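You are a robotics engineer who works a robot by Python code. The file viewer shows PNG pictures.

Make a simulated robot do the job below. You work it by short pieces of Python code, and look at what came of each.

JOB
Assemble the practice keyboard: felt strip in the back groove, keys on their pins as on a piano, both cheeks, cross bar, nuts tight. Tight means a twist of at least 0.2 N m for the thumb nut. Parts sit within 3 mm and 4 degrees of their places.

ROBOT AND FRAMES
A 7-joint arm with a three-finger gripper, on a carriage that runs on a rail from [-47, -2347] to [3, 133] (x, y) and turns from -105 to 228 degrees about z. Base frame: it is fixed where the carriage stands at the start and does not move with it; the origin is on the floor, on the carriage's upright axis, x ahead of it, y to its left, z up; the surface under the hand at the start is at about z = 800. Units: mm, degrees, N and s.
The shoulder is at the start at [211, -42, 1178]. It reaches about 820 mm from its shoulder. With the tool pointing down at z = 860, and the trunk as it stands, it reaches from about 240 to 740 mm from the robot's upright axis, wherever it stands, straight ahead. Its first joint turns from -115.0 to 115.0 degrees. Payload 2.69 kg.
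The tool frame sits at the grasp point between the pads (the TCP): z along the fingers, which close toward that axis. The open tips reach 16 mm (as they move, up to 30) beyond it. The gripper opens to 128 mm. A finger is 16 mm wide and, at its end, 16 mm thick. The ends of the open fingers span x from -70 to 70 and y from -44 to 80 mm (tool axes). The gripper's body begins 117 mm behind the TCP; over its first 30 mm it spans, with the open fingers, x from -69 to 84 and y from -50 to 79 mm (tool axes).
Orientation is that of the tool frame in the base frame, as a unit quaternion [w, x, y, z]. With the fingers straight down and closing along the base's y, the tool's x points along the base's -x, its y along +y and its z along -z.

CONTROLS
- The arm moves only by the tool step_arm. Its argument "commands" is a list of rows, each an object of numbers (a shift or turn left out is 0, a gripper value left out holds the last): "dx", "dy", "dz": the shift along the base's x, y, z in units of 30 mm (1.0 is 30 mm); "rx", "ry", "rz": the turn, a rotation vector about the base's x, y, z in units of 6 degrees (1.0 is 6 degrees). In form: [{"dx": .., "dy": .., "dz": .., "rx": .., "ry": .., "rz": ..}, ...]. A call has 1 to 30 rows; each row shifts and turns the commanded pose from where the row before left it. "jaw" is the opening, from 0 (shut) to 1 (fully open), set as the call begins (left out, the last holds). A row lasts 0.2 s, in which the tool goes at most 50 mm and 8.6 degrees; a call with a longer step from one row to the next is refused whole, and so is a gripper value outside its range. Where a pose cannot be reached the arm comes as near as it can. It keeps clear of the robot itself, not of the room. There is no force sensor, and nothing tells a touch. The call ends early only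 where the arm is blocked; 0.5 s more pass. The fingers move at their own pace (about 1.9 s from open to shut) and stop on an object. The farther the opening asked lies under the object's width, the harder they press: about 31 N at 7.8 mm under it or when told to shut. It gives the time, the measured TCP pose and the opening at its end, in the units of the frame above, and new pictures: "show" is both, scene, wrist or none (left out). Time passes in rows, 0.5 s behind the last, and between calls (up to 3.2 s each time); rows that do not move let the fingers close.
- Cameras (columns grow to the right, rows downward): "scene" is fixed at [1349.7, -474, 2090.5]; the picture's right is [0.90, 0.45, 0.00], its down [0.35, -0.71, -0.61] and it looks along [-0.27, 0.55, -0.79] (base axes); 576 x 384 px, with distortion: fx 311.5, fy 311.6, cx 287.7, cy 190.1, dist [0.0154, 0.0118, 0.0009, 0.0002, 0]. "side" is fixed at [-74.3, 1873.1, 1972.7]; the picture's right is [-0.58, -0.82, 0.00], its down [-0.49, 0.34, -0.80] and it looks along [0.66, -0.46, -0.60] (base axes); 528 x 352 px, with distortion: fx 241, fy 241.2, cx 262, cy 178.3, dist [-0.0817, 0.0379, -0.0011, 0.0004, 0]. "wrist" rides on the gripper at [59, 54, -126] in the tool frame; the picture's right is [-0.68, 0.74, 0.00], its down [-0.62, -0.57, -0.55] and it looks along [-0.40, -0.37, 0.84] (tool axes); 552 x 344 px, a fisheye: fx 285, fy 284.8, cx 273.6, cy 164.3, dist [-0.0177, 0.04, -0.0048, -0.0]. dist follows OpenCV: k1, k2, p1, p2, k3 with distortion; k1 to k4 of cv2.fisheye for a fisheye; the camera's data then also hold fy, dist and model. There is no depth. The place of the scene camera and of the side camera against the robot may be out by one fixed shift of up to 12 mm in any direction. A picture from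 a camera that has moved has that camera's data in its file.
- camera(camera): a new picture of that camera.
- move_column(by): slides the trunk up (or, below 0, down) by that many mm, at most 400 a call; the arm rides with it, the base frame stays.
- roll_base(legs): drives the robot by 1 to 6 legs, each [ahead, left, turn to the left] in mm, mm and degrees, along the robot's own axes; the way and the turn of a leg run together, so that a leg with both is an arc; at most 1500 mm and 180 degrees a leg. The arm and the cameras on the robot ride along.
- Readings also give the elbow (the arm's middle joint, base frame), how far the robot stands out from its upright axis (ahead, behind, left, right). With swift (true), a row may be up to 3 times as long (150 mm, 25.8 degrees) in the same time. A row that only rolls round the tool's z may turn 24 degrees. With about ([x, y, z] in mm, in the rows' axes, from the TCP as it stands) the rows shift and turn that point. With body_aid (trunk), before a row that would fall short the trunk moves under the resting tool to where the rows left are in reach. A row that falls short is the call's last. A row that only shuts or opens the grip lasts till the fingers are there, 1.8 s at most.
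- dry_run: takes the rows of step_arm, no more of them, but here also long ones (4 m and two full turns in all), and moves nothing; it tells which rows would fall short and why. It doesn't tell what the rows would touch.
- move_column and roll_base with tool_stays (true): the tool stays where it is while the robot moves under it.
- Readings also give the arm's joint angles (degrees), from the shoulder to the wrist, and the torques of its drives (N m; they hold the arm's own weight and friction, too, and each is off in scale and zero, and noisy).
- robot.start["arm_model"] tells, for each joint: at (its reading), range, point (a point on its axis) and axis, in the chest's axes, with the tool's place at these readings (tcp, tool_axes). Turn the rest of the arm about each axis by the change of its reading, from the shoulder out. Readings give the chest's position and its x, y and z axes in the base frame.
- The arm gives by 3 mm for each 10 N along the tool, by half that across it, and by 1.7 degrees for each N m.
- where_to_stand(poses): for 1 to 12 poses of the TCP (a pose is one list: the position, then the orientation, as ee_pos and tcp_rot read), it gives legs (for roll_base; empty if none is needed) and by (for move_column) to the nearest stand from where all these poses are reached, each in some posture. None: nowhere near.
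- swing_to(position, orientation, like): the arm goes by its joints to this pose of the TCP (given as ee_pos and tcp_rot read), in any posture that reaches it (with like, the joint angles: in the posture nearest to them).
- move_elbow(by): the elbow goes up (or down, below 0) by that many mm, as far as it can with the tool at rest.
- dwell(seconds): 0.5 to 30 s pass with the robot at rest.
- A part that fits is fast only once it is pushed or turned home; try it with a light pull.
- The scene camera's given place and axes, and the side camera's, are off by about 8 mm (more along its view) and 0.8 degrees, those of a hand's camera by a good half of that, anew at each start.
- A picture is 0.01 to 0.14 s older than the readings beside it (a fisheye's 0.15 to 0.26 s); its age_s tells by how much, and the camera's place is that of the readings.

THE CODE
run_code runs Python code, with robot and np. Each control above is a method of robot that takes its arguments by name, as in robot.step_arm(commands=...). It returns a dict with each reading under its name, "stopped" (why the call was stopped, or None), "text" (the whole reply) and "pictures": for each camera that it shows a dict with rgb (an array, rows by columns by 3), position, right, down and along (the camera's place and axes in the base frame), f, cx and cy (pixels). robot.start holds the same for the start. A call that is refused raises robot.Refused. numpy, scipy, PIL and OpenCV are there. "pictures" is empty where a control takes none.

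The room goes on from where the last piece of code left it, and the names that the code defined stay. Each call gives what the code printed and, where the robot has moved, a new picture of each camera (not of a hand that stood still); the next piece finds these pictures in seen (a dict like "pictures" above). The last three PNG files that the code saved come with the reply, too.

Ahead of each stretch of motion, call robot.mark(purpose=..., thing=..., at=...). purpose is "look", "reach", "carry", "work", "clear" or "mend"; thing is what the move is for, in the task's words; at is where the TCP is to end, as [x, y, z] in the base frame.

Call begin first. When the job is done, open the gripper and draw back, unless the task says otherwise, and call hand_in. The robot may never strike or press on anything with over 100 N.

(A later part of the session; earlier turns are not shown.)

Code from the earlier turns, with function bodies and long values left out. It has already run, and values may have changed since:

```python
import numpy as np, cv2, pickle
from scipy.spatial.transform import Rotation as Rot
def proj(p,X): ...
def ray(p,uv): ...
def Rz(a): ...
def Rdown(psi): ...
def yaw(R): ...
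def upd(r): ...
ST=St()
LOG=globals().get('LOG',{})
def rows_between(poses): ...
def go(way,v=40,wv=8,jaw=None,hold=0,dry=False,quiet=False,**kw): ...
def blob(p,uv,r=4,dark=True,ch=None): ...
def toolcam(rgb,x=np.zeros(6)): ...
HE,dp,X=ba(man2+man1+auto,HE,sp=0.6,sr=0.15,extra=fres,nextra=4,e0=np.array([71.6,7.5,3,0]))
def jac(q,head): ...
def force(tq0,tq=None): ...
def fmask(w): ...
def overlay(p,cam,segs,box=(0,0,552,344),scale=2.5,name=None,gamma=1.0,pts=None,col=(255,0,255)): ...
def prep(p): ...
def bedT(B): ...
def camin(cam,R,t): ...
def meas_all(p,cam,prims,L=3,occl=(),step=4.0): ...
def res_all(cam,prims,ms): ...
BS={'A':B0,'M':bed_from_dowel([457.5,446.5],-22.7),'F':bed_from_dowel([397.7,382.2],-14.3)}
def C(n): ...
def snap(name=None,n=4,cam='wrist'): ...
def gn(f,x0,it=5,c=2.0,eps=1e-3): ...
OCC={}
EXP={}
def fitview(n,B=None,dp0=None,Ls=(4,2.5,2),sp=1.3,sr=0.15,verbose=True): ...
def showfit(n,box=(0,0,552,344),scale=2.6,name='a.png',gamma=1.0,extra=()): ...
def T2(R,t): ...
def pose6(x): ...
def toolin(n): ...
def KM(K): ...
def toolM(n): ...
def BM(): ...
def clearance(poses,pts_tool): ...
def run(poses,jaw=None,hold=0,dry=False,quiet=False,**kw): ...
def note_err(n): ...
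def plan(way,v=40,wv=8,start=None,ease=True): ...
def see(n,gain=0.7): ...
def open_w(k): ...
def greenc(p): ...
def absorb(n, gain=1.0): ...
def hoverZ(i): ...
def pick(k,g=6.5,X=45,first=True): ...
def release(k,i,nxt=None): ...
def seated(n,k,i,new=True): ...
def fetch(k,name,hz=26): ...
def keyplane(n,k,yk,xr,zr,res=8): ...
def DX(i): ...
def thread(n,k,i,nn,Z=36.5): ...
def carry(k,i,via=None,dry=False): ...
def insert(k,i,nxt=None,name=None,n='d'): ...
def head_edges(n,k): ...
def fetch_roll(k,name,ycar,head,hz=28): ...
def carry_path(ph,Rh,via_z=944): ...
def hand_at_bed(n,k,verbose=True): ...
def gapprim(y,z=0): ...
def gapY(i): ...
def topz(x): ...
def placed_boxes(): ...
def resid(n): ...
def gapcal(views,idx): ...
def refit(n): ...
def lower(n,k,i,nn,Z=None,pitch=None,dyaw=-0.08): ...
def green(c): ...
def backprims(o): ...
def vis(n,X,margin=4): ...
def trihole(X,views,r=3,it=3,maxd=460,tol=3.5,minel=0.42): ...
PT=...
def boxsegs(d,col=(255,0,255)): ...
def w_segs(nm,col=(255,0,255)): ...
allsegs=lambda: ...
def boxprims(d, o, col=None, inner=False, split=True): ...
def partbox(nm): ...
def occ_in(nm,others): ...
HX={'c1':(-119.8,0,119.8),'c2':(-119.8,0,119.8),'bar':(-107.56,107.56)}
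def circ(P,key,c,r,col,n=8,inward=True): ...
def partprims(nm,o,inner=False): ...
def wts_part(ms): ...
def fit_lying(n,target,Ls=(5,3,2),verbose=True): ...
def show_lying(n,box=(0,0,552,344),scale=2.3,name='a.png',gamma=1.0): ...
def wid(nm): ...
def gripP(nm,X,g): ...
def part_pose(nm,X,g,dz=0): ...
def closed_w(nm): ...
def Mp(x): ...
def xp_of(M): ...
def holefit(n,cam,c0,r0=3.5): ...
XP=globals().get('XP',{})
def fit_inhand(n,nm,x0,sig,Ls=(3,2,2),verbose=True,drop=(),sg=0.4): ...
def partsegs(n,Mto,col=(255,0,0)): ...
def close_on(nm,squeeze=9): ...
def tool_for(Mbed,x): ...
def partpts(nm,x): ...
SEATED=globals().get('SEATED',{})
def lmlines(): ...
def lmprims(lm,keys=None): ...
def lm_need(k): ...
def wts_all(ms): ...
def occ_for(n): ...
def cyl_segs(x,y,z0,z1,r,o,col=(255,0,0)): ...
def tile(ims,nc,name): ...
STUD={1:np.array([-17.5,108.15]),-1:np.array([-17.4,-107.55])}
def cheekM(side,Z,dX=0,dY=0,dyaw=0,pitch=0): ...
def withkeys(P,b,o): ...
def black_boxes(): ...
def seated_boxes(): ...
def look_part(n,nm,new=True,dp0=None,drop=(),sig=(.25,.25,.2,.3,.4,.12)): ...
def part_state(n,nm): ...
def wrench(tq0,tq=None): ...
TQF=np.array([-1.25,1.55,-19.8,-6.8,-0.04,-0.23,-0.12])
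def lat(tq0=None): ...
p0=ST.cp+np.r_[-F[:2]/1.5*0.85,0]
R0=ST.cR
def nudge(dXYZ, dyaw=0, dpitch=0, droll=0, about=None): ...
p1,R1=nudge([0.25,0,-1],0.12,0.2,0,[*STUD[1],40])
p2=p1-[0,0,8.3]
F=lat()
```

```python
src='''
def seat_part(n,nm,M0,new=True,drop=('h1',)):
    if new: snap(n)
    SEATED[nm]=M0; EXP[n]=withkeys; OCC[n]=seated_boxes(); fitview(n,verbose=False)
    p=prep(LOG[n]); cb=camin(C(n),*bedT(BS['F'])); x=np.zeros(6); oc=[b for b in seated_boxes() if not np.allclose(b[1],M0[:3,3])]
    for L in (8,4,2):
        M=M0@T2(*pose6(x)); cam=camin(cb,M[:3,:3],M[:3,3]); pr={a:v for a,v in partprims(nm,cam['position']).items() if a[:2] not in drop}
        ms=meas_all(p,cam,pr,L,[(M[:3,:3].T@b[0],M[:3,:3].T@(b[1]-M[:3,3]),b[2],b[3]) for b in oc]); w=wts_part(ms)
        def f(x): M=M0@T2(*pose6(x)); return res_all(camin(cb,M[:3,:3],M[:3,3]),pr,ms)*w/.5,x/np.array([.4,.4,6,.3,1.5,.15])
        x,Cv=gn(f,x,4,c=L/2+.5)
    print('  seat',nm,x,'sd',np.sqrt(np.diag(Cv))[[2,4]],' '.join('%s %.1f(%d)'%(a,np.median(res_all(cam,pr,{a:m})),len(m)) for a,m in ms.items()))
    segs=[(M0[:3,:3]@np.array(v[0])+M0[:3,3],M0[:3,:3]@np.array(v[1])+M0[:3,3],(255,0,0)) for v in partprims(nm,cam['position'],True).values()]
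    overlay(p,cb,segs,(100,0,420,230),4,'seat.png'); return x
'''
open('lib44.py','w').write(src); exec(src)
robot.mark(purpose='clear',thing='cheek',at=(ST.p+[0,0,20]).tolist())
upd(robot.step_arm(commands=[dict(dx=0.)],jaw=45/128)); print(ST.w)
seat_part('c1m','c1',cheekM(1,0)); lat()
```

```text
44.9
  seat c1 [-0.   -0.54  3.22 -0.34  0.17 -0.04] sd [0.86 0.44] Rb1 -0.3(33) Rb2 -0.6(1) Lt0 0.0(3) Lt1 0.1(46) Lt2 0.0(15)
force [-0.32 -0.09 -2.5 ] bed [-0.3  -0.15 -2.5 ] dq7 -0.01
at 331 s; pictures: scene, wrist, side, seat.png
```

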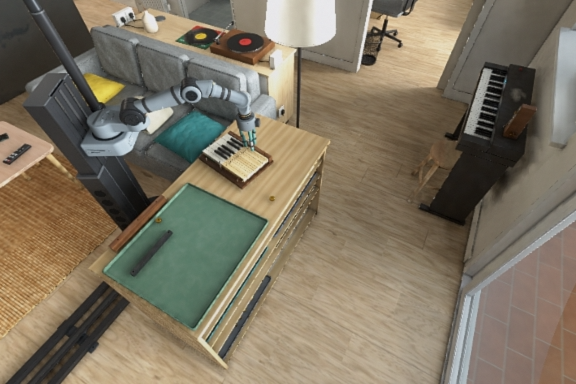

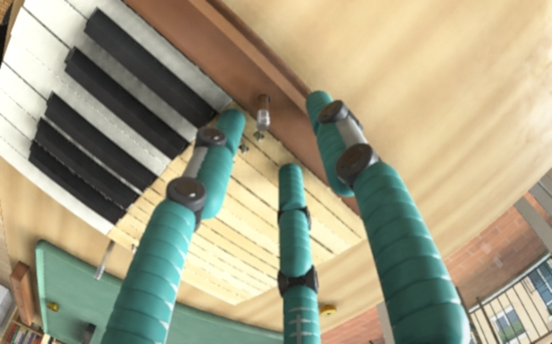

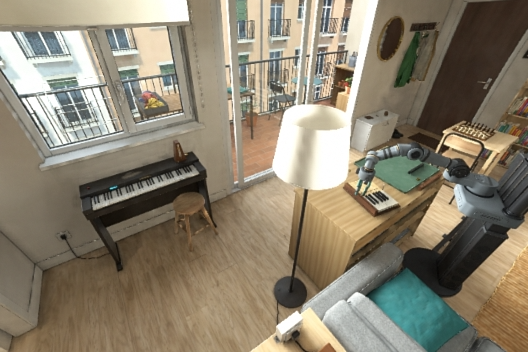

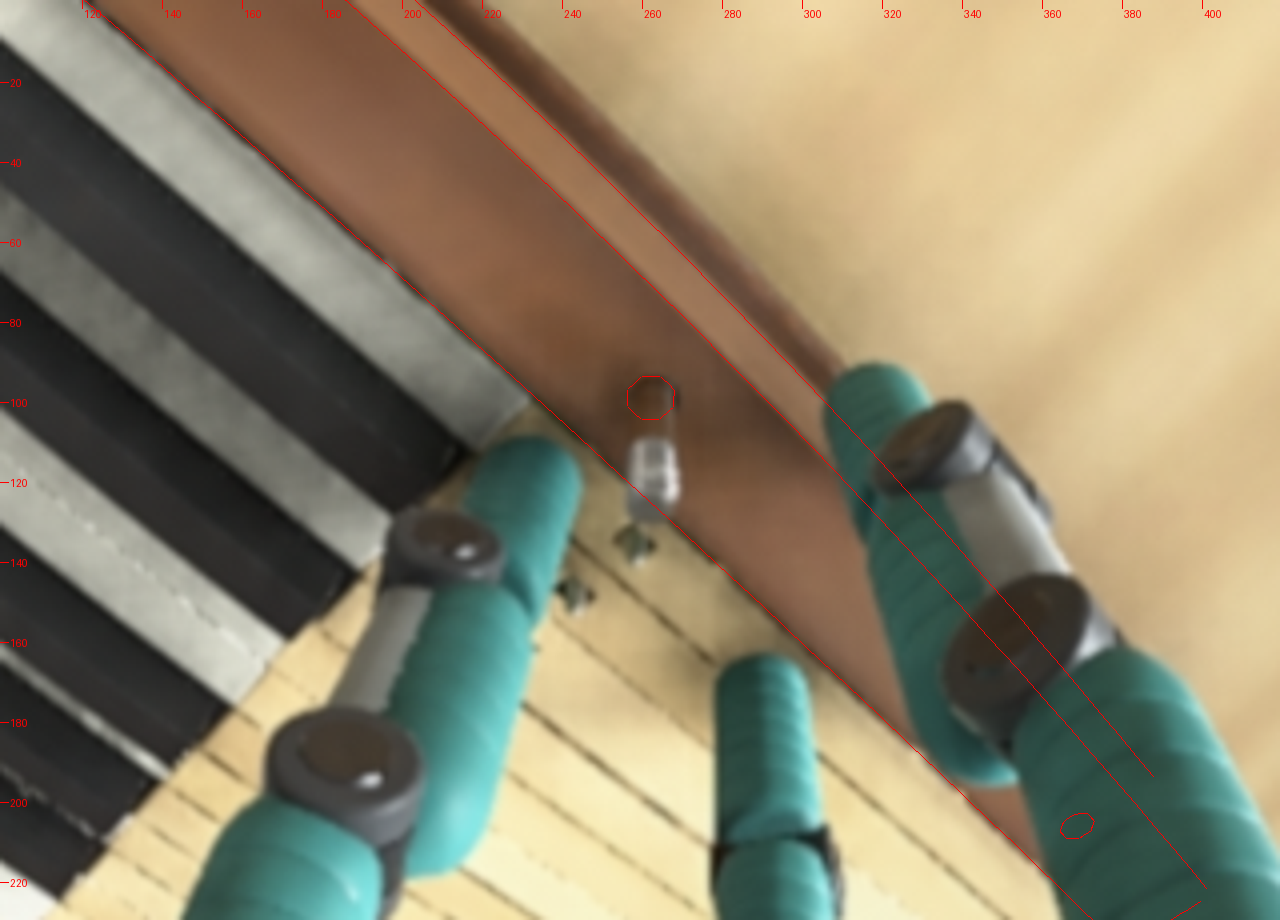

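```python
R_,t_=bedT(PT['c2']); print(PT['c2'])
pg,Rg=part_pose('c2',0,8.5); p0=ST.cp; y0=yaw(ST.cR); y1=yaw(Rg); f=lambda s:Rdown(y0+(y1-y0)*s); ph=pg+[0,0,28]
way=[(p0+[0,0,26],ST.cR,12),(p0+[-2,-25,58],f(.04),25),(np.array([560,340,936.]),f(.3)),(np.array([385,-20,925.]),f(.88)),(ph+[0,0,12],Rg),(ph,Rg,12)]
ps=plan(way,42,8.4); t=robot.dry_run(commands=rows_between(ps)[:30])['text']; print(len(ps),t); assert 'every row' in t
print(robot.dry_run(commands=rows_between(ps+[(pg,Rg)])[:30])['text'])
robot.mark(purpose='reach',thing='second cheek',at=pg.tolist())
run(ps,hold=1); snap('c2a'); fit_lying('c2a','c2'); see('c2a',0.7); show_lying('c2a')
```

```text
[366.59 -99.25 836.3   88.15]
24 every row is in reach
every row is in reach
t 335.9 p [360.0, -101.2, 887.7] yaw 88.06 z-axis [-0.24  0.09] w 44.9 stop None
   q [70.5, -3.0, 31.5, 141.7, -2.5, 8.3, 51.4] tq [-1.49, 2.05, -11.35, -2.49, -0.12, -0.14, -0.12] base [-1.8, 124.3, 28.7] chest z 1168.5
   reading-cmd [-0.03 -2.16  0.6 ] [ 0.08  0.24 -0.09]
c2a dp [ 0.2   0.21  0.83  0.06 -0.04 -0.04] sdz 0.66 moved [-1.11 -0.6   0.   -0.1 ] Rb1 0.1(22) Rb2 0.1(9) Lt1 -0.3(33) Lt2 -0.1(21) h1_0 0.1(1) h1_1 0.2(1) h1_2 0.1(1) h1_3 -0.1(1) h1_4 0.2(1) h1_5 0.1(1) h1_6 0.2(1) h1_7 -0.0(1)
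  seen-cmd [-0.05 -2.36  2.38  0.12  0.18  0.01]
at 336 s; pictures: scene, wrist, side, a.png
```

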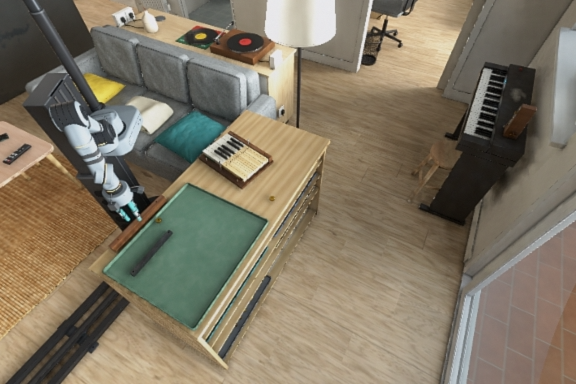

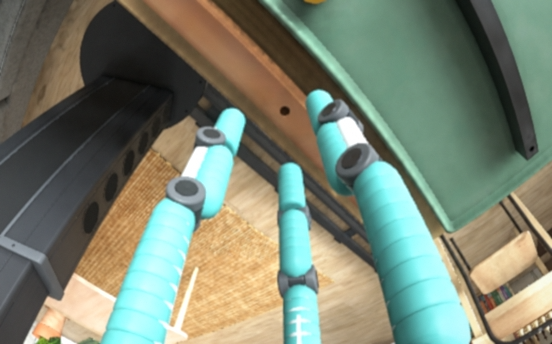

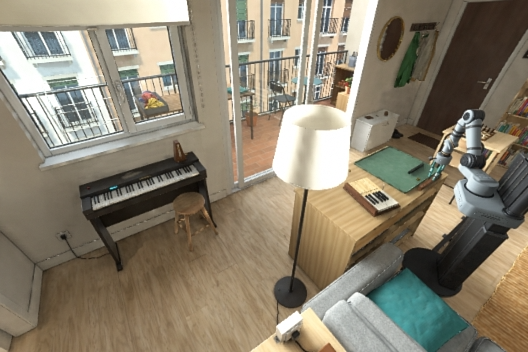

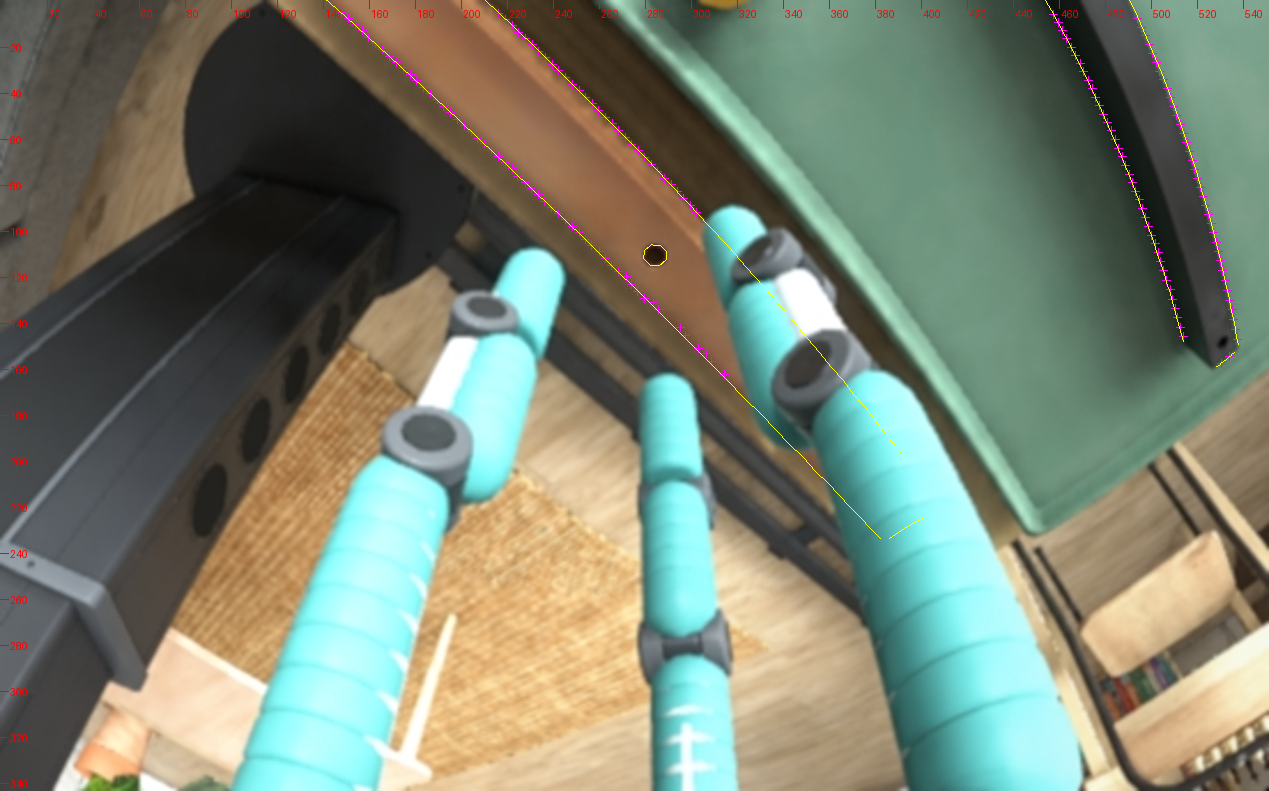

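```python
nm='c2'; pg,Rg=part_pose(nm,0,9.3); pg=pg+Rg@[0,0.4,0]
go([(np.r_[pg[:2],pg[2]+15],Rg,9),(pg,Rg,7)]); 
snap('c2b'); fit_lying('c2b',nm); see('c2b',0.5)
x=xp_of(np.linalg.inv(toolM('c2b'))@KM(PT[nm])); print('before closing',x,'force',force(LOG['c2a']['tq']))
assert abs(x[1]-6.6)<2.4 and 19.5<x[2]<23.8 and abs(x[0])<3
close_on(nm)
```

```text
t 337.4 p [359.0, -99.8, 857.5] yaw 88.06 z-axis [0. 0.] w 44.9 stop None
   q [69.5, -1.6, 38.8, 141.7, -2.2, -0.6, 55.3] tq [-0.8, 1.49, -11.87, -1.5, -0.01, -0.26, -0.12] base [-1.8, 124.3, 28.7] chest z 1168.5
   reading-cmd [-0.32 -0.16 -0.8 ] [0. 0. 0.]
c2b dp [ 1.03 -0.2   0.09 -0.02 -0.02  0.  ] sdz 0.60 moved [-0.07  1.12  0.    0.  ] Rb1 -0.1(24) Rb2 -0.1(12) Lt1 0.1(20) Lt2 0.1(27) h1_0 -0.1(1) h1_1 -0.2(1) h1_2 -0.1(1) h1_3 0.1(1) h1_4 -0.1(1) h1_5 -0.3(1) h1_6 0.1(1) h1_7 0.0(1)
  seen-cmd [ 1.5   0.71 -0.77  0.03 -0.03  0.04]
before closing [ 0.33  4.57 21.23  0.03 -0.04  0.04] force [-0.49 -0.25  1.05]
opening 37.1
  seen-cmd [-0.07  0.59  0.1   0.03 -0.03  0.02]
c2c in hand [-0.08  6.53 21.71  0.04 -0.05 -0.07] change [ 0.   -0.01 -0.01 -0.   -0.    0.01] Rb1 -0.0(22) Rb2 0.0(11) Lt1 0.1(18) Lt2 0.0(26) h1_0 -0.1(1) h1_1 0.1(1) h1_2 0.0(1) h1_3 0.0(1) h1_4 -0.1(1) h1_5 -0.0(1) h1_6 0.1(1) h1_7 -0.1(1)
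at 338 s; pictures: scene, wrist, side
```

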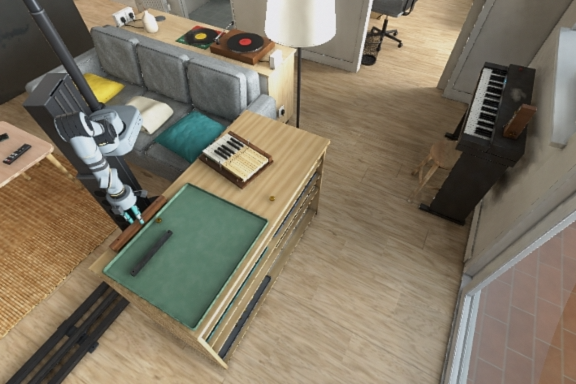

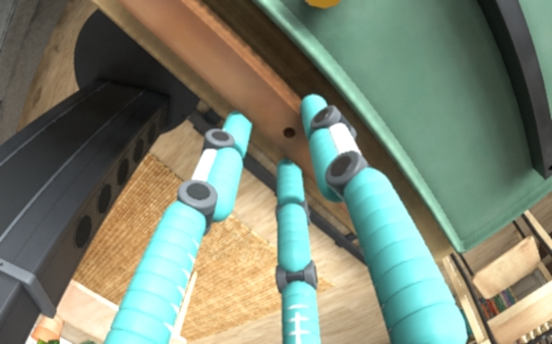

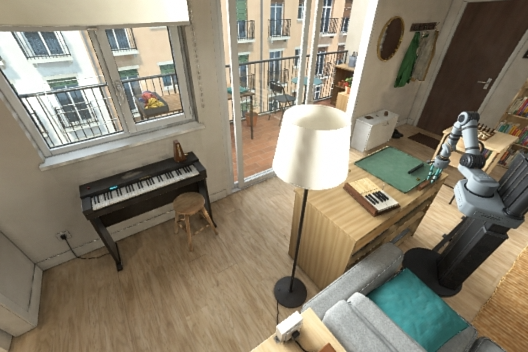

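```python
ims=[]
for n,X,z,h in (('k7e',0,64,72),('k7j',0,64,72),('m1',0,64,72),('k2d',0,64,72),('k2g',0,64,72),('k1g',0,64,72),('f4',0,64,72),('f9',0,64,72),('k7d',119.8,9,16),('k2d',119.8,9,16),('b7',-119.8,9,16),('f1',0,64,72)):
    B=LOG[n].get('B',BS['F']); cam=camin(C(n),*bedT(B)); s=STUD[-1]+[X,0]; u=proj(cam,[*s,z]).round().astype(int)
    ims.append(overlay(LOG[n],cam,cyl_segs(*s,0,h,3,cam['position']),(u[0]-16,u[1]-16,u[0]+16,u[1]+16),10,None))
tile(ims,4,'a.png')
```

```text
at 338 s; pictures: a.png
```

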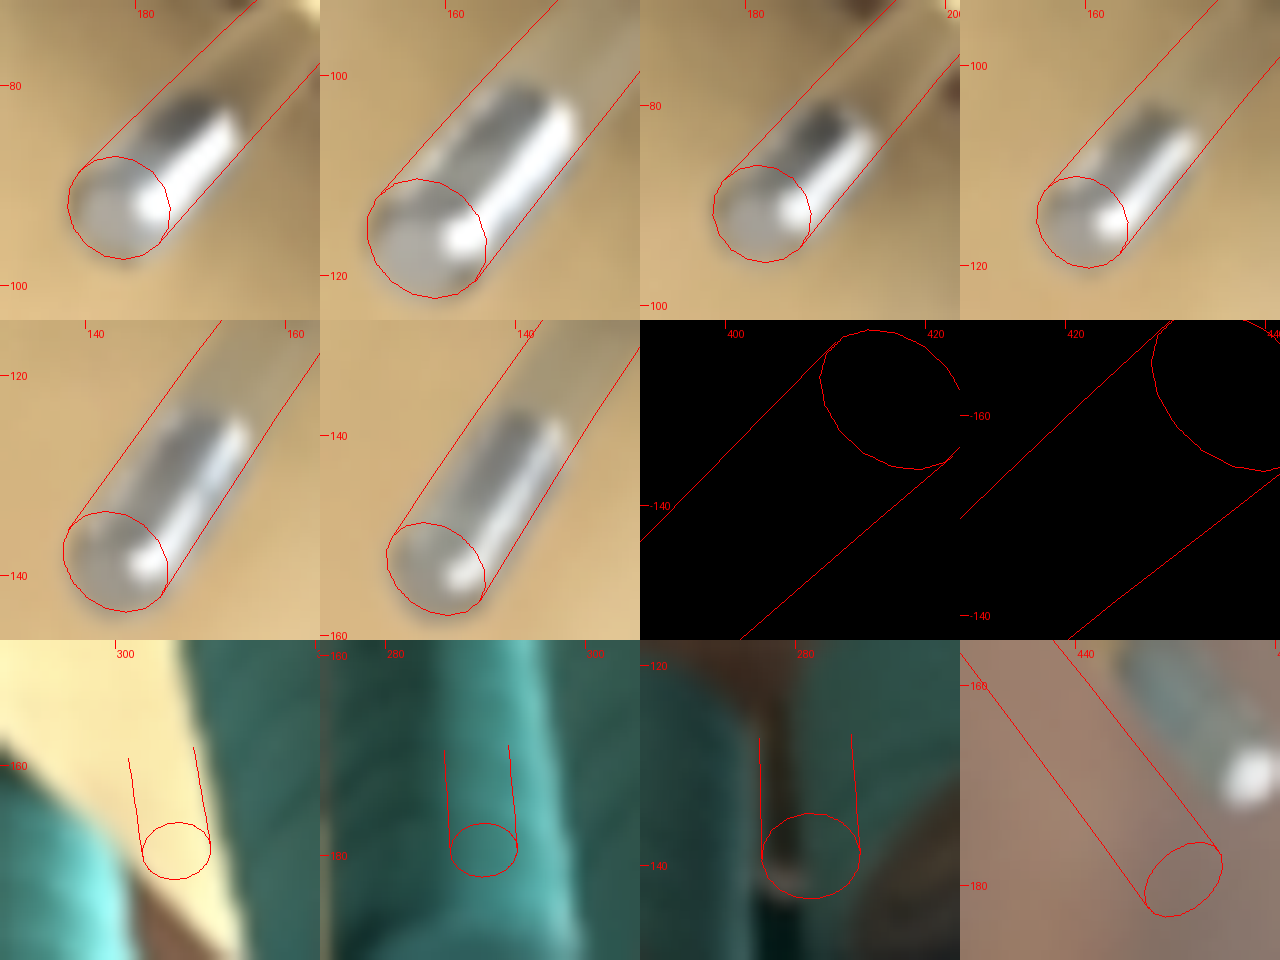

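```python
STUD[-1]=np.array([-17.2,-107.55])
nm='c2'; ph,Rh=tool_for(cheekM(-1,78.5),XP[nm]); p0=ST.cp; y0=yaw(ST.cR); y1=yaw(Rh); f=lambda s:Rdown(y0+(y1-y0)*s)
way=[(p0+[0,0,30],ST.cR,14),(p0+[28,50,62],f(.03)),(np.array([470,110,950.]),f(.55)),(np.r_[ph[:2]+[-8,-60],958],Rh),(np.r_[ph[:2],ph[2]+5],Rh,25),(ph,Rh,6)]
ps=plan(way,40,8.4); cl=clearance(ps,partpts(nm,XP[nm])); print(len(ps),cl,ph); t=robot.dry_run(commands=rows_between(ps)[:30])['text']; print(t)
assert 'every row' in t and cl[0]>4
robot.mark(purpose='carry',thing='second cheek',at=(ph-[0,0,72]).tolist())
run(ps,hold=1); look_part('c2d',nm); see('c2d',0.65); resid('c2d')
showfit('c2d',(60,0,552,300),2.7,'hover.png',extra=partsegs('c2d',toolin('c2d'))+cyl_segs(*STUD[-1],0,72,3,camin(C('c2d'),*bedT(BS['F']))['position'],(0,255,0)))
```

```text
19 (np.float64(5.0), 17.75, -1) [522.11 341.34 951.77]
every row is in reach
t 342.6 p [522.4, 340.4, 950.5] yaw 167.60 z-axis [ 0.11 -0.01] w 37.1 stop None
   q [23.7, -24.1, 32.5, 109.5, -11.6, 44.0, 30.5] tq [-0.76, 1.49, -14.49, -5.25, 0.0, -0.22, -0.18] base [-1.8, 124.3, 28.7] chest z 1168.5
   reading-cmd [ 0.29 -0.94 -1.27] [-0.06 -0.16  0.03]
c2d in hand [-0.18  6.42 21.65 -0.18 -0.03 -0.04] change [-0.09 -0.11 -0.07 -0.21  0.02  0.03] Rb1 -0.1(22) Rb2 -0.1(11) Lt1 0.0(27) Lt2 0.0(26) h1_0 0.0(1) h1_1 0.6(1) h1_2 0.2(1) h1_3 -0.2(1) h1_4 0.2(1) h1_5 0.2(1) h1_6 0.2(1) h1_7 0.1(1)
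c2d dp [ 0.94  0.54 -0.83 -0.   -0.24  0.07] sd [0.2  0.18 0.29] n 434 mad 0.1
   c2  | dX 0.30 dY 1.10 Z 74.74 | dX 0.30 dY 0.80 Z 75.55 | dX 0.30 dY 0.50 Z 76.36 | yaw 179.86 pitch 0.39 roll -0.17
  seen-cmd [-0.03  0.85 -3.01 -0.13 -0.39 -0.12]
c2d st11 0.20(14) sa0 -0.01(5) sb0 0.10(16) sa1 -0.10(7) sb1 0.20(14) sa2 -0.10(10) sb2 -0.10(16) sa3 -0.00(12) sb3 -0.00(15) sa4 0.05(14) sb4 0.10(7) sa5 0.10(17) sb5 -0.00(16) sa6 -0.00(20) sb6 0.00(16) sa7 -0.00(20) sb7 -0.10(16) sa8 0.10(20) sb8 0.00(16) sa9 0.05(20) sb9 -0.05(16) sa10 0.15(20) sb10 -0.05(12) sa11 0.10(20) sb11 0.00(16) cN0 -0.10(22) cN1 -0.10(7) wb7 -0.11(2) wb9 -0.11(3) wb11 -0.01(3) wb12 -0.01(5) bk4 0.15(2) bk5 -0.00(2) bk6 -0.20(2) bk8 -0.05(2) bk9 0.05(2) bk10 0.10(2) bk11 0.04(2) bk12 0.19(3)
at 343 s; pictures: scene, wrist, side, hover.png
```

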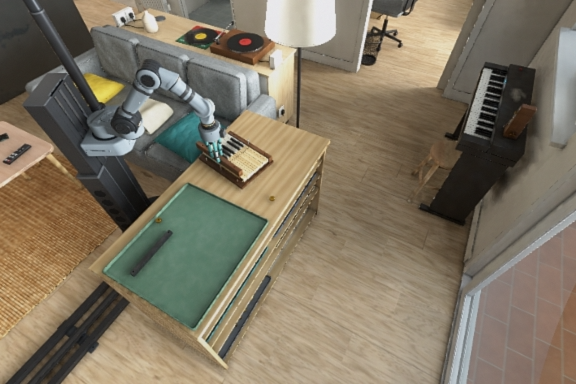

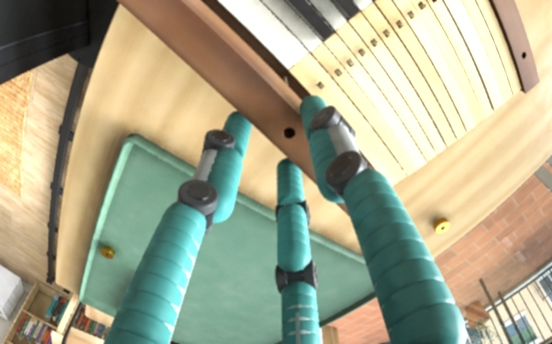

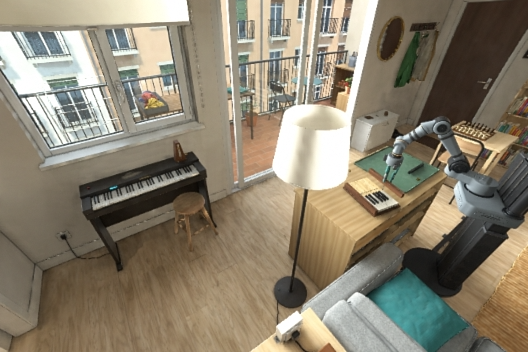

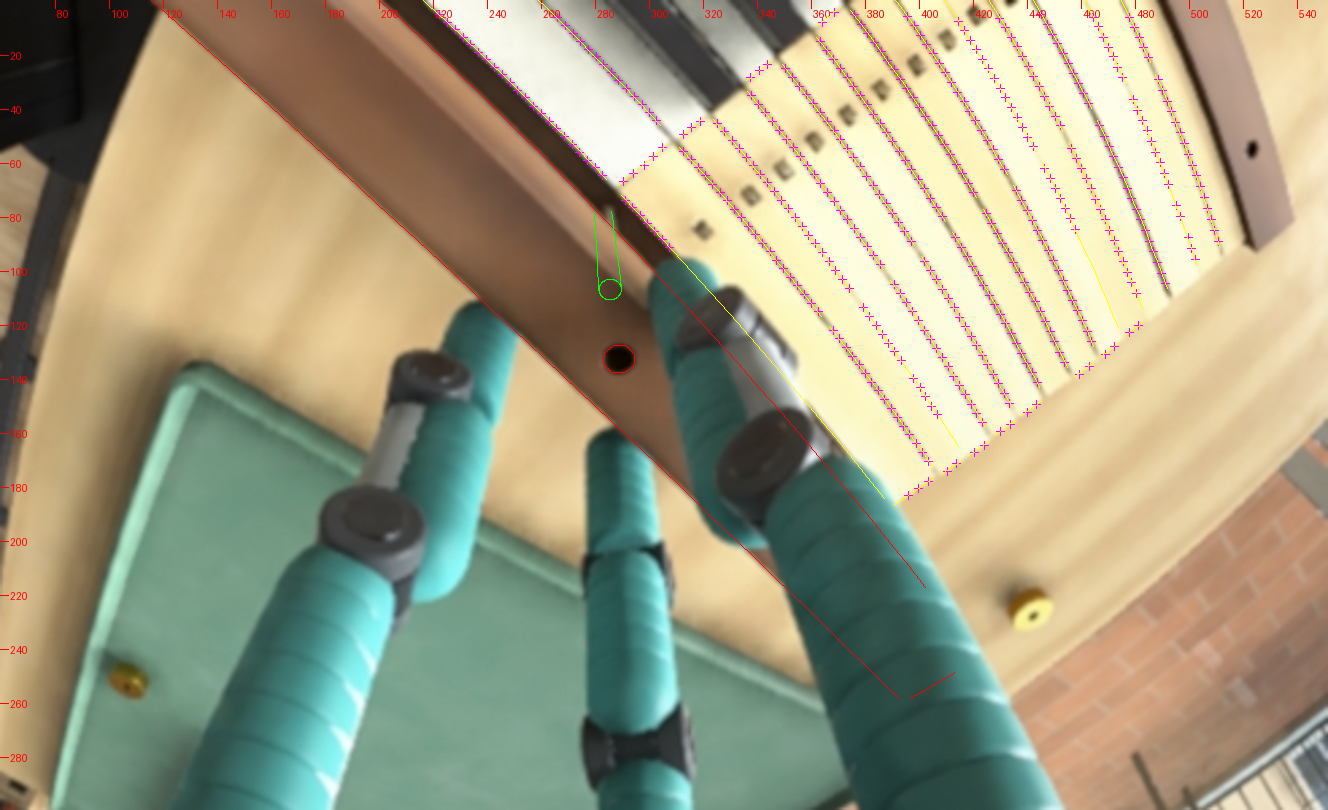

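```python
nm='c2'; TQ0=LOG['c2d']['tq'].copy(); TQ0[[0,1,4,5,6]]=(TQ0[[0,1,4,5,6]]+TQF[[0,1,4,5,6]])/2
x=LOG['c2d']['xp']; XP[nm]=x.copy(); p1,R1=tool_for(cheekM(-1,74.0),x); p2,_=tool_for(cheekM(-1,68),x); p3,_=tool_for(cheekM(-1,44),x)
go([(p1,R1,1.6),(p2,R1,2.6),(p3,R1,5)],wv=0.6,hold=1,quiet=True); F=lat(TQ0)
M=look_part('c2e',nm); note_err('c2e')
```

```text
force [-0.25 -0.11  1.07] bed [-0.22 -0.16  1.07] dq7 -0.03
c2e in hand [-0.2   6.42 21.61 -0.28  0.02 -0.04] change [-0.02 -0.01 -0.03 -0.1   0.06  0.01] Rb1 -0.0(22) Rb2 -0.1(11) Lt1 0.1(25) Lt2 0.0(26) h1_0 -0.1(1) h1_1 0.6(1) h1_2 0.2(1) h1_3 -0.1(1) h1_4 0.0(1) h1_5 0.1(1) h1_6 0.0(1) h1_7 -0.0(1)
c2e dp [ 1.06  0.25 -0.55  0.04 -0.2   0.05] sd [0.16 0.13 0.25] n 473 mad 0.1
   c2  | dX 1.03 dY 0.36 Z 43.76 | dX 1.03 dY 0.08 Z 44.48 | dX 1.03 dY -0.19 Z 45.19 | yaw 179.87 pitch 0.34 roll -0.25
  seen-cmd [ 0.58 -0.26  0.42  0.06 -0.42 -0.12]
at 345 s; pictures: scene, wrist, side
```

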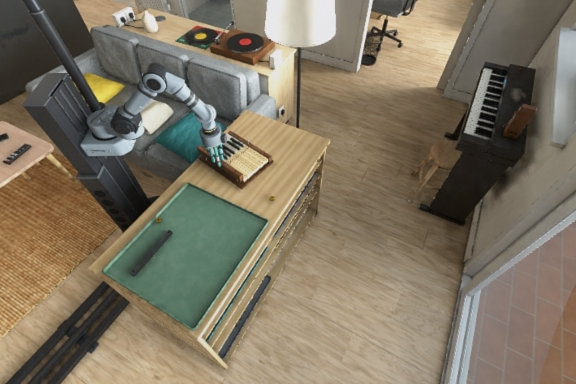

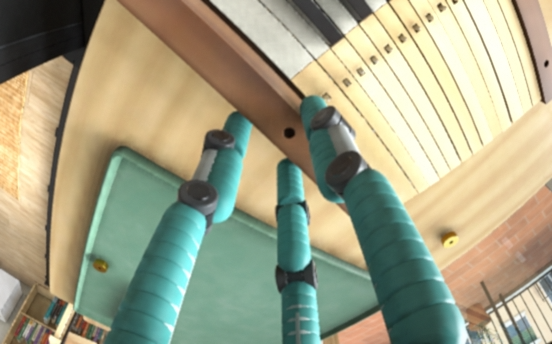

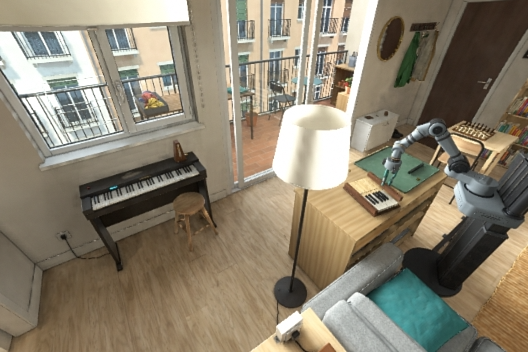

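```python
p1,R1=nudge([-0.5,0,-4],0.1,0.25,0,[*STUD[-1],70]); p2=p1-[0,0,20.5]
go([(p1,R1,3),(p2,R1,4.2)],wv=.4,hold=1,quiet=True); F=lat(TQ0)
M=look_part('c2f',nm,drop=('h1',),sig=(.1,.15,.6,.3,.5,.15)); note_err('c2f')
```

```text
force [-1.53 -2.18  0.66] bed [-1.03 -2.46  0.66] dq7 -0.02
c2f in hand [-0.18  6.4  21.5  -0.17 -0.05 -0.06] change [-0.   -0.02 -0.15  0.01 -0.01 -0.02] Rb1 -0.1(22) Rb2 0.1(11) Lt1 0.0(25) Lt2 -0.0(27)
c2f dp [ 1.72  0.73 -0.99 -0.15 -0.09  0.06] sd [0.12 0.09 0.21] n 500 mad 0.1
   c2  | dX 0.25 dY -0.27 Z 20.56 | dX 0.25 dY -0.41 Z 20.37 | dX 0.25 dY -0.55 Z 20.18 | yaw 179.93 pitch -0.09 roll 0.17
  seen-cmd [ 0.63 -0.36  0.74 -0.19 -0.11 -0.18]
at 347 s; pictures: scene, wrist, side
```

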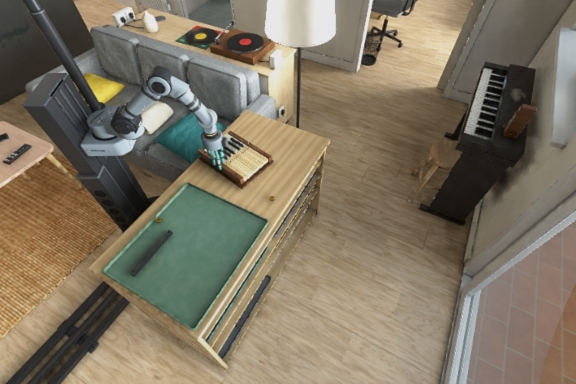

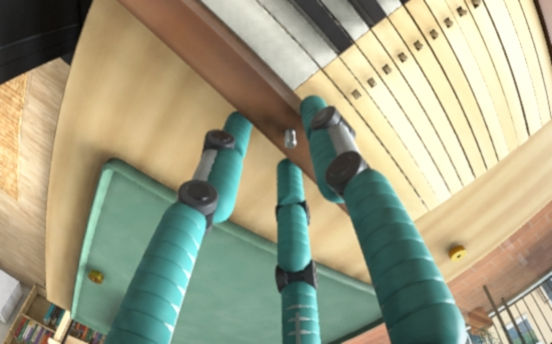

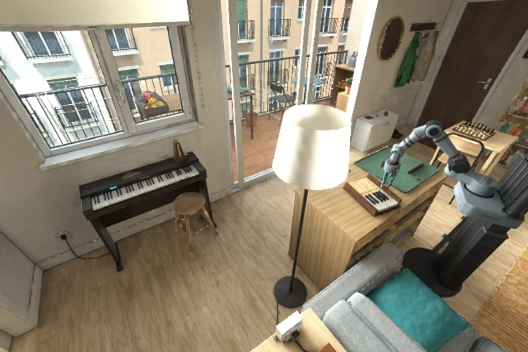

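```python
p1,R1=nudge([0.5,1.4,-1.5],0.05,0,0,[*STUD[-1],40]); p2=p1-[0,0,12.2]
go([(p1,R1,1.6),(p2,R1,2.4)],wv=.4,hold=1,quiet=True); F=lat(TQ0)
M=look_part('c2g',nm,drop=('h1',),sig=(.1,.15,.6,.3,.5,.15)); note_err('c2g')
zs=[(M@[hx,0,-37.4,1])[2] for hx in HX[nm]]; assert max(zs)<10.5 and F[2]>-4
robot.mark(purpose='clear',thing='second cheek',at=(ST.p+[0,0,20]).tolist())
upd(robot.step_arm(commands=[dict(dx=0.)],jaw=45/128)); print(ST.w)
seat_part('c2h',nm,cheekM(-1,0))
```

```text
force [-0.29 -0.04  0.88] bed [-0.27 -0.1   0.88] dq7 0.12
c2g in hand [-0.18  6.37 21.47 -0.07 -0.05 -0.08] change [-0.   -0.05 -0.18  0.11 -0.02 -0.04] Rb1 -0.2(21) Rb2 1.1(7) Lt1 0.0(25) Lt2 -0.0(27)
c2g dp [ 1.44 -0.78 -0.45 -0.07 -0.04  0.08] sd [0.12 0.07 0.2 ] n 514 mad 0.1
   c2  | dX 0.59 dY 0.08 Z 5.61 | dX 0.59 dY 0.14 Z 5.34 | dX 0.59 dY 0.20 Z 5.08 | yaw 180.03 pitch -0.13 roll 0.41
  seen-cmd [ 0.37 -0.93 -0.61 -0.32 -0.04 -0.16]
44.6
  seat c2 [-0.   -0.02 -1.6  -0.   -0.06  0.  ] sd [1.1  0.47] Lt1 -0.2(39) Lt2 0.0(25)
at 350 s; pictures: scene, wrist, side, seat.png
```

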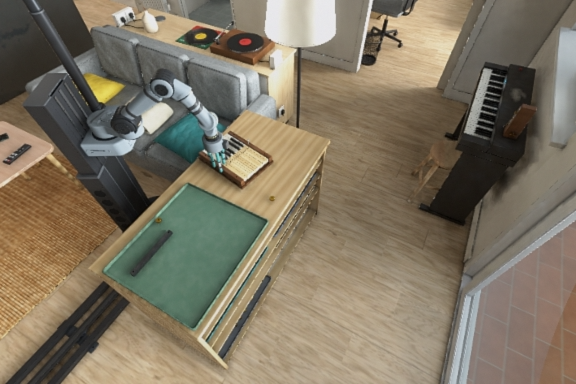

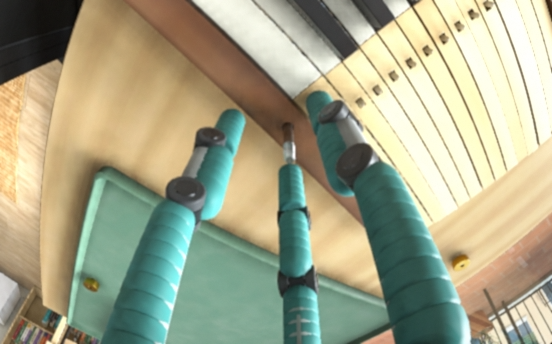

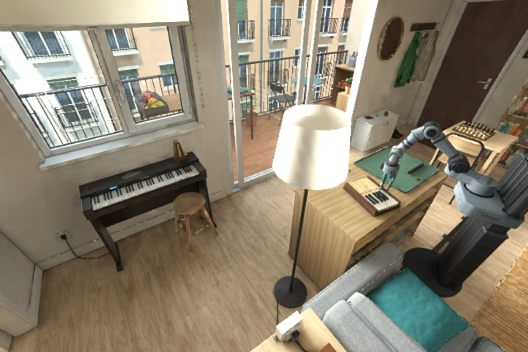

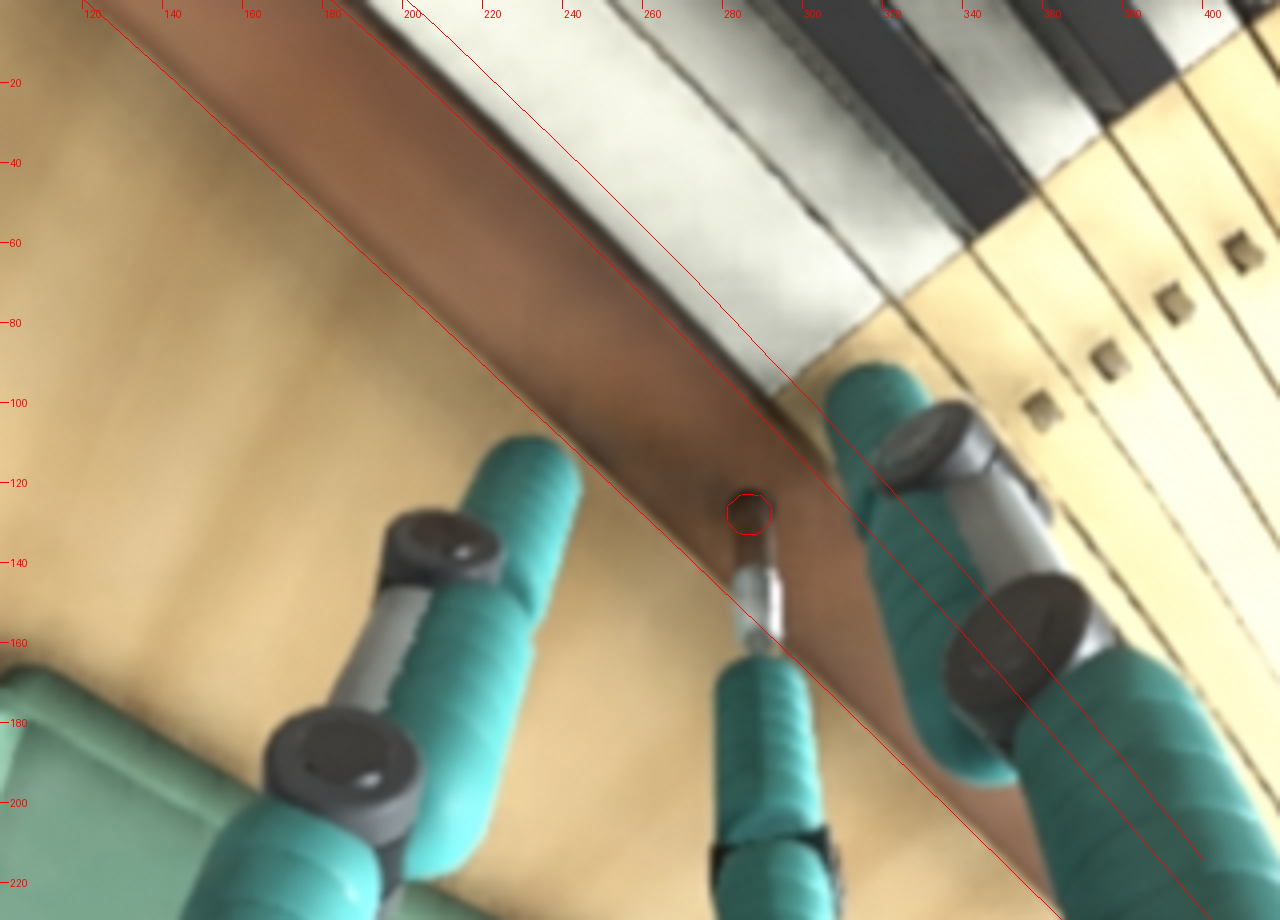

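```python
for n in ('c2d','c2e'):
    cam=camin(C(n),*bedT(BS['F'])); X=np.array([STUD[1][0]+119.8,STUD[1][1],37.4]); uv=proj(cam,X); b=blob(LOG[n],uv,4); r=ray(cam,b); o=cam['position']
    t=((X[:2]-o[:2])@r[:2])/(r[:2]@r[:2]); print(n,uv,b,'far cheek back hole at',o+r*t)
nm='bar'; c=toolcam(None,HE); m=fmask(closed_w(nm)); print(closed_w(nm))
for X in (0,-10,-20):
    for hx in HX[nm]:
        uv=proj(c,[X+hx,5.6,23]); print(X,hx,uv,m[int(uv[1]),int(uv[0])] if uv[1]>=0 else None)
pg,Rg=part_pose(nm,-12,8); p0=ST.cp; y0=yaw(ST.cR); y1=yaw(Rg); f=lambda s:Rdown(y0+(y1-y0)*s); ph=pg+[0,0,28]
way=[(p0+[0,0,40],ST.cR,14),(p0+[0,-12,54],f(.03),25),(np.array([521,-70,922.]),f(.85)),(ph+[0,0,12],Rg),(ph,Rg,12)]
ps=plan(way,42,8.4); t=robot.dry_run(commands=rows_between(ps)[:30])['text']; print(len(ps),t,pg)
```

```text
c2d [523.46  53.99] [523.48  54.87] far cheek back hole at [102.87 107.53  37.8 ]
c2e [545.98  62.24] [545.93  63.24] far cheek back hole at [102.9  107.5   37.73]
28.4
0 -107.56 [376.69 223.79] True
0 107.56 [150.74   3.5 ] False
-10 -107.56 [382.26 229.72] True
-10 107.56 [163.56  15.03] False
-20 -107.56 [387.48 235.31] True
-20 107.56 [176.58  26.85] False
20 every row is in reach [ 524.95 -180.26  852.61]
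at 350 s; pictures: scene, wrist, side
```

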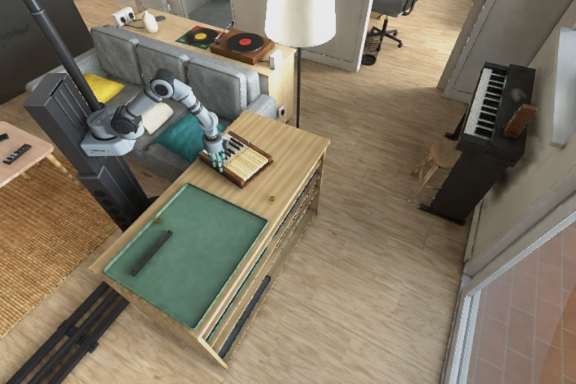

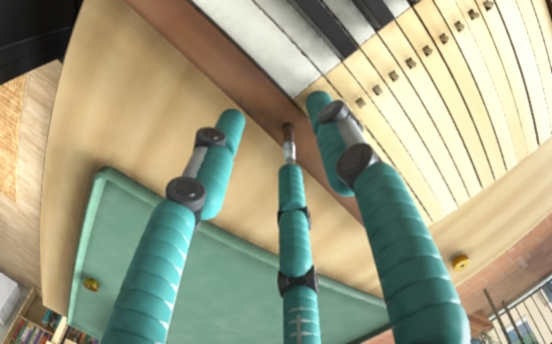

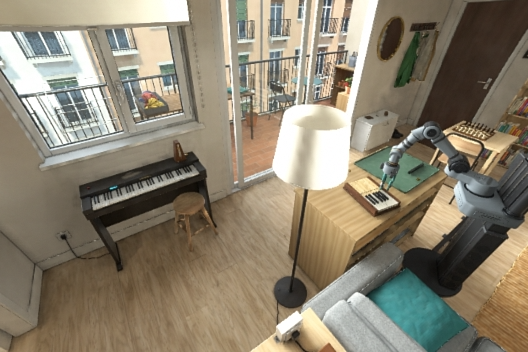

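```python
nm='bar'; pg,Rg=part_pose(nm,-16,8); ph=pg+[0,0,26]
way=[(p0+[0,0,42],ST.cR,14),(p0+[0,-12,56],f(.03),25),(np.array([521,-70,922.]),f(.85)),(ph+[0,0,12],Rg),(ph,Rg,12)]
ps=plan(way,42,8.4); robot.mark(purpose='reach',thing='cross bar',at=pg.tolist())
run(ps,hold=1); snap('bara'); fit_lying('bara',nm); see('bara',0.7); show_lying('bara',gamma=0.6)
```

```text
t 353.7 p [526.0, -178.6, 879.6] yaw 89.03 z-axis [0. 0.] w 44.6 stop None
   q [61.3, 3.8, 51.3, 89.9, -11.6, 45.2, 42.8] tq [-1.73, 1.61, -16.73, -4.9, 0.01, -0.24, -0.08] base [-1.8, 124.3, 28.7] chest z 1167.3
   reading-cmd [ 0.97 -2.34  0.99] [-0.  -0.   0.1]
bara dp [-0.04 -0.   -0.28 -0.01 -0.    0.  ] sdz 0.86 moved [ 0.23  0.02  0.   -0.26] Rb1 -0.1(15) Rb2 0.0(16) Lt1 -0.1(30) Lt2 0.1(20) Bt -0.1(2) h1_0 -0.0(1) h1_1 0.1(1) h1_2 0.1(1) h1_3 0.2(1) h1_4 -0.2(1) h1_5 0.0(1) h1_6 -0.1(1) h1_7 0.1(1)
  seen-cmd [ 0.16 -0.86  1.35  0.15 -0.1   0.01]
at 354 s; pictures: scene, wrist, side, a.png
```

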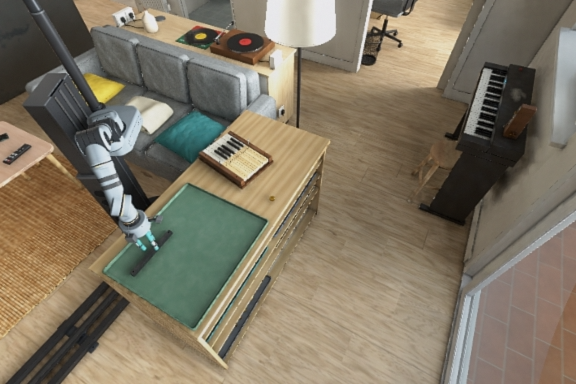

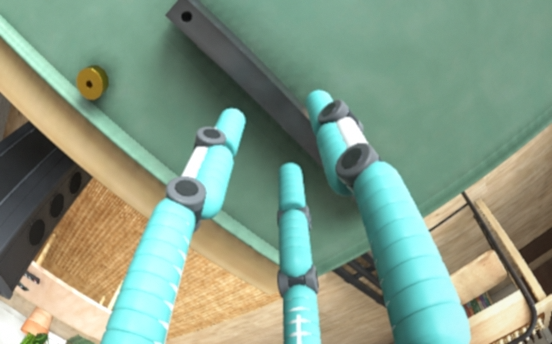

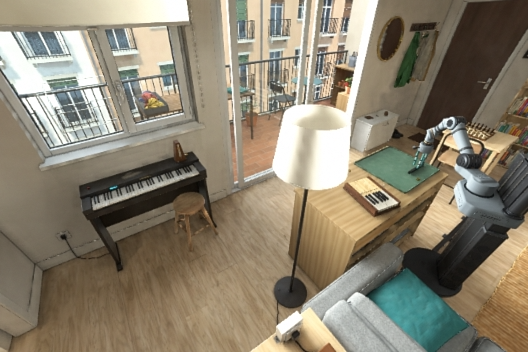

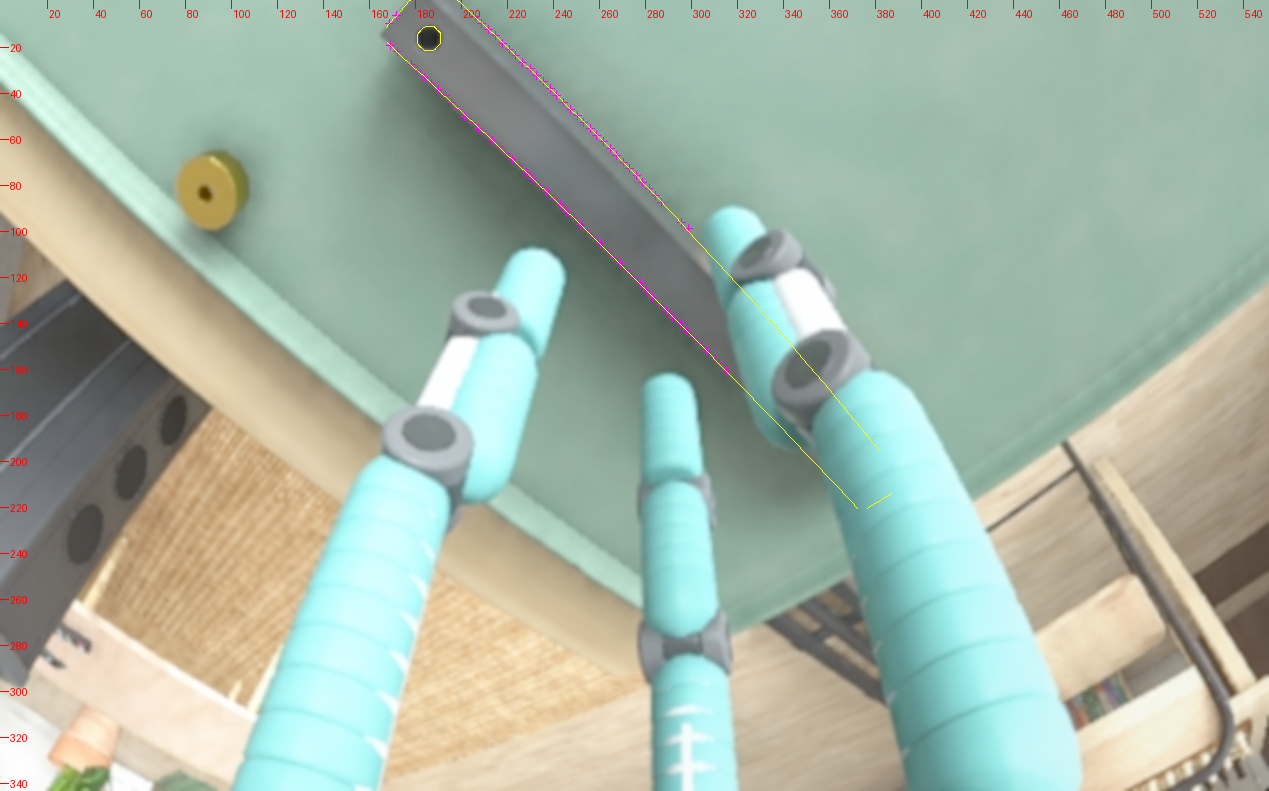

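```python
pg,Rg=part_pose(nm,-16,8.6); pg=pg+Rg@[0,0.4,0]
go([(np.r_[pg[:2],pg[2]+14],Rg,9),(pg,Rg,7)],jaw=39/128,quiet=True); 
snap('barb'); fit_lying('barb',nm); see('barb',0.5)
x=xp_of(np.linalg.inv(toolM('barb'))@KM(PT[nm])); print('before closing',x,'force',force(LOG['bara']['tq']))
assert abs(x[1]-5.6)<2.4 and 20.5<x[2]<24.8
close_on(nm)
```

```text
barb dp [-0.16 -0.17 -0.29 -0.02 -0.02 -0.  ] sdz 0.74 moved [ 1.    1.06  0.   -0.02] Rb1 0.0(17) Rb2 0.2(20) Lt1 -0.1(20) Lt2 -0.0(23) Bt -0.1(4) h1_0 -0.1(1) h1_1 0.2(1) h1_2 -0.2(1) h1_3 0.0(1) h1_4 -0.1(1) h1_5 -0.2(1) h1_6 -0.1(1) h1_7 -0.1(1)
  seen-cmd [ 0.56  0.61  0.43  0.12 -0.05 -0.25]
before closing [-15.56   5.63  23.1    0.05  -0.12  -0.23] force [-0.88 -0.32  0.68]
opening 28.8
  seen-cmd [ 0.57  0.35  0.3   0.09 -0.02 -0.11]
barc in hand [-15.46   5.37  23.18   0.05  -0.16   0.2 ] change [ 0.01  0.01  0.    0.01 -0.01 -0.02] Rb1 -0.3(15) Rb2 0.2(20) Lt1 -0.1(12) Lt2 0.1(23) Bt 0.0(4) h1_0 0.0(1) h1_1 0.2(1) h1_2 -0.1(1) h1_3 0.1(1) h1_4 -0.1(1) h1_5 0.2(1) h1_6 -0.0(1) h1_7 -0.1(1)
at 356 s; pictures: scene, wrist, side
```

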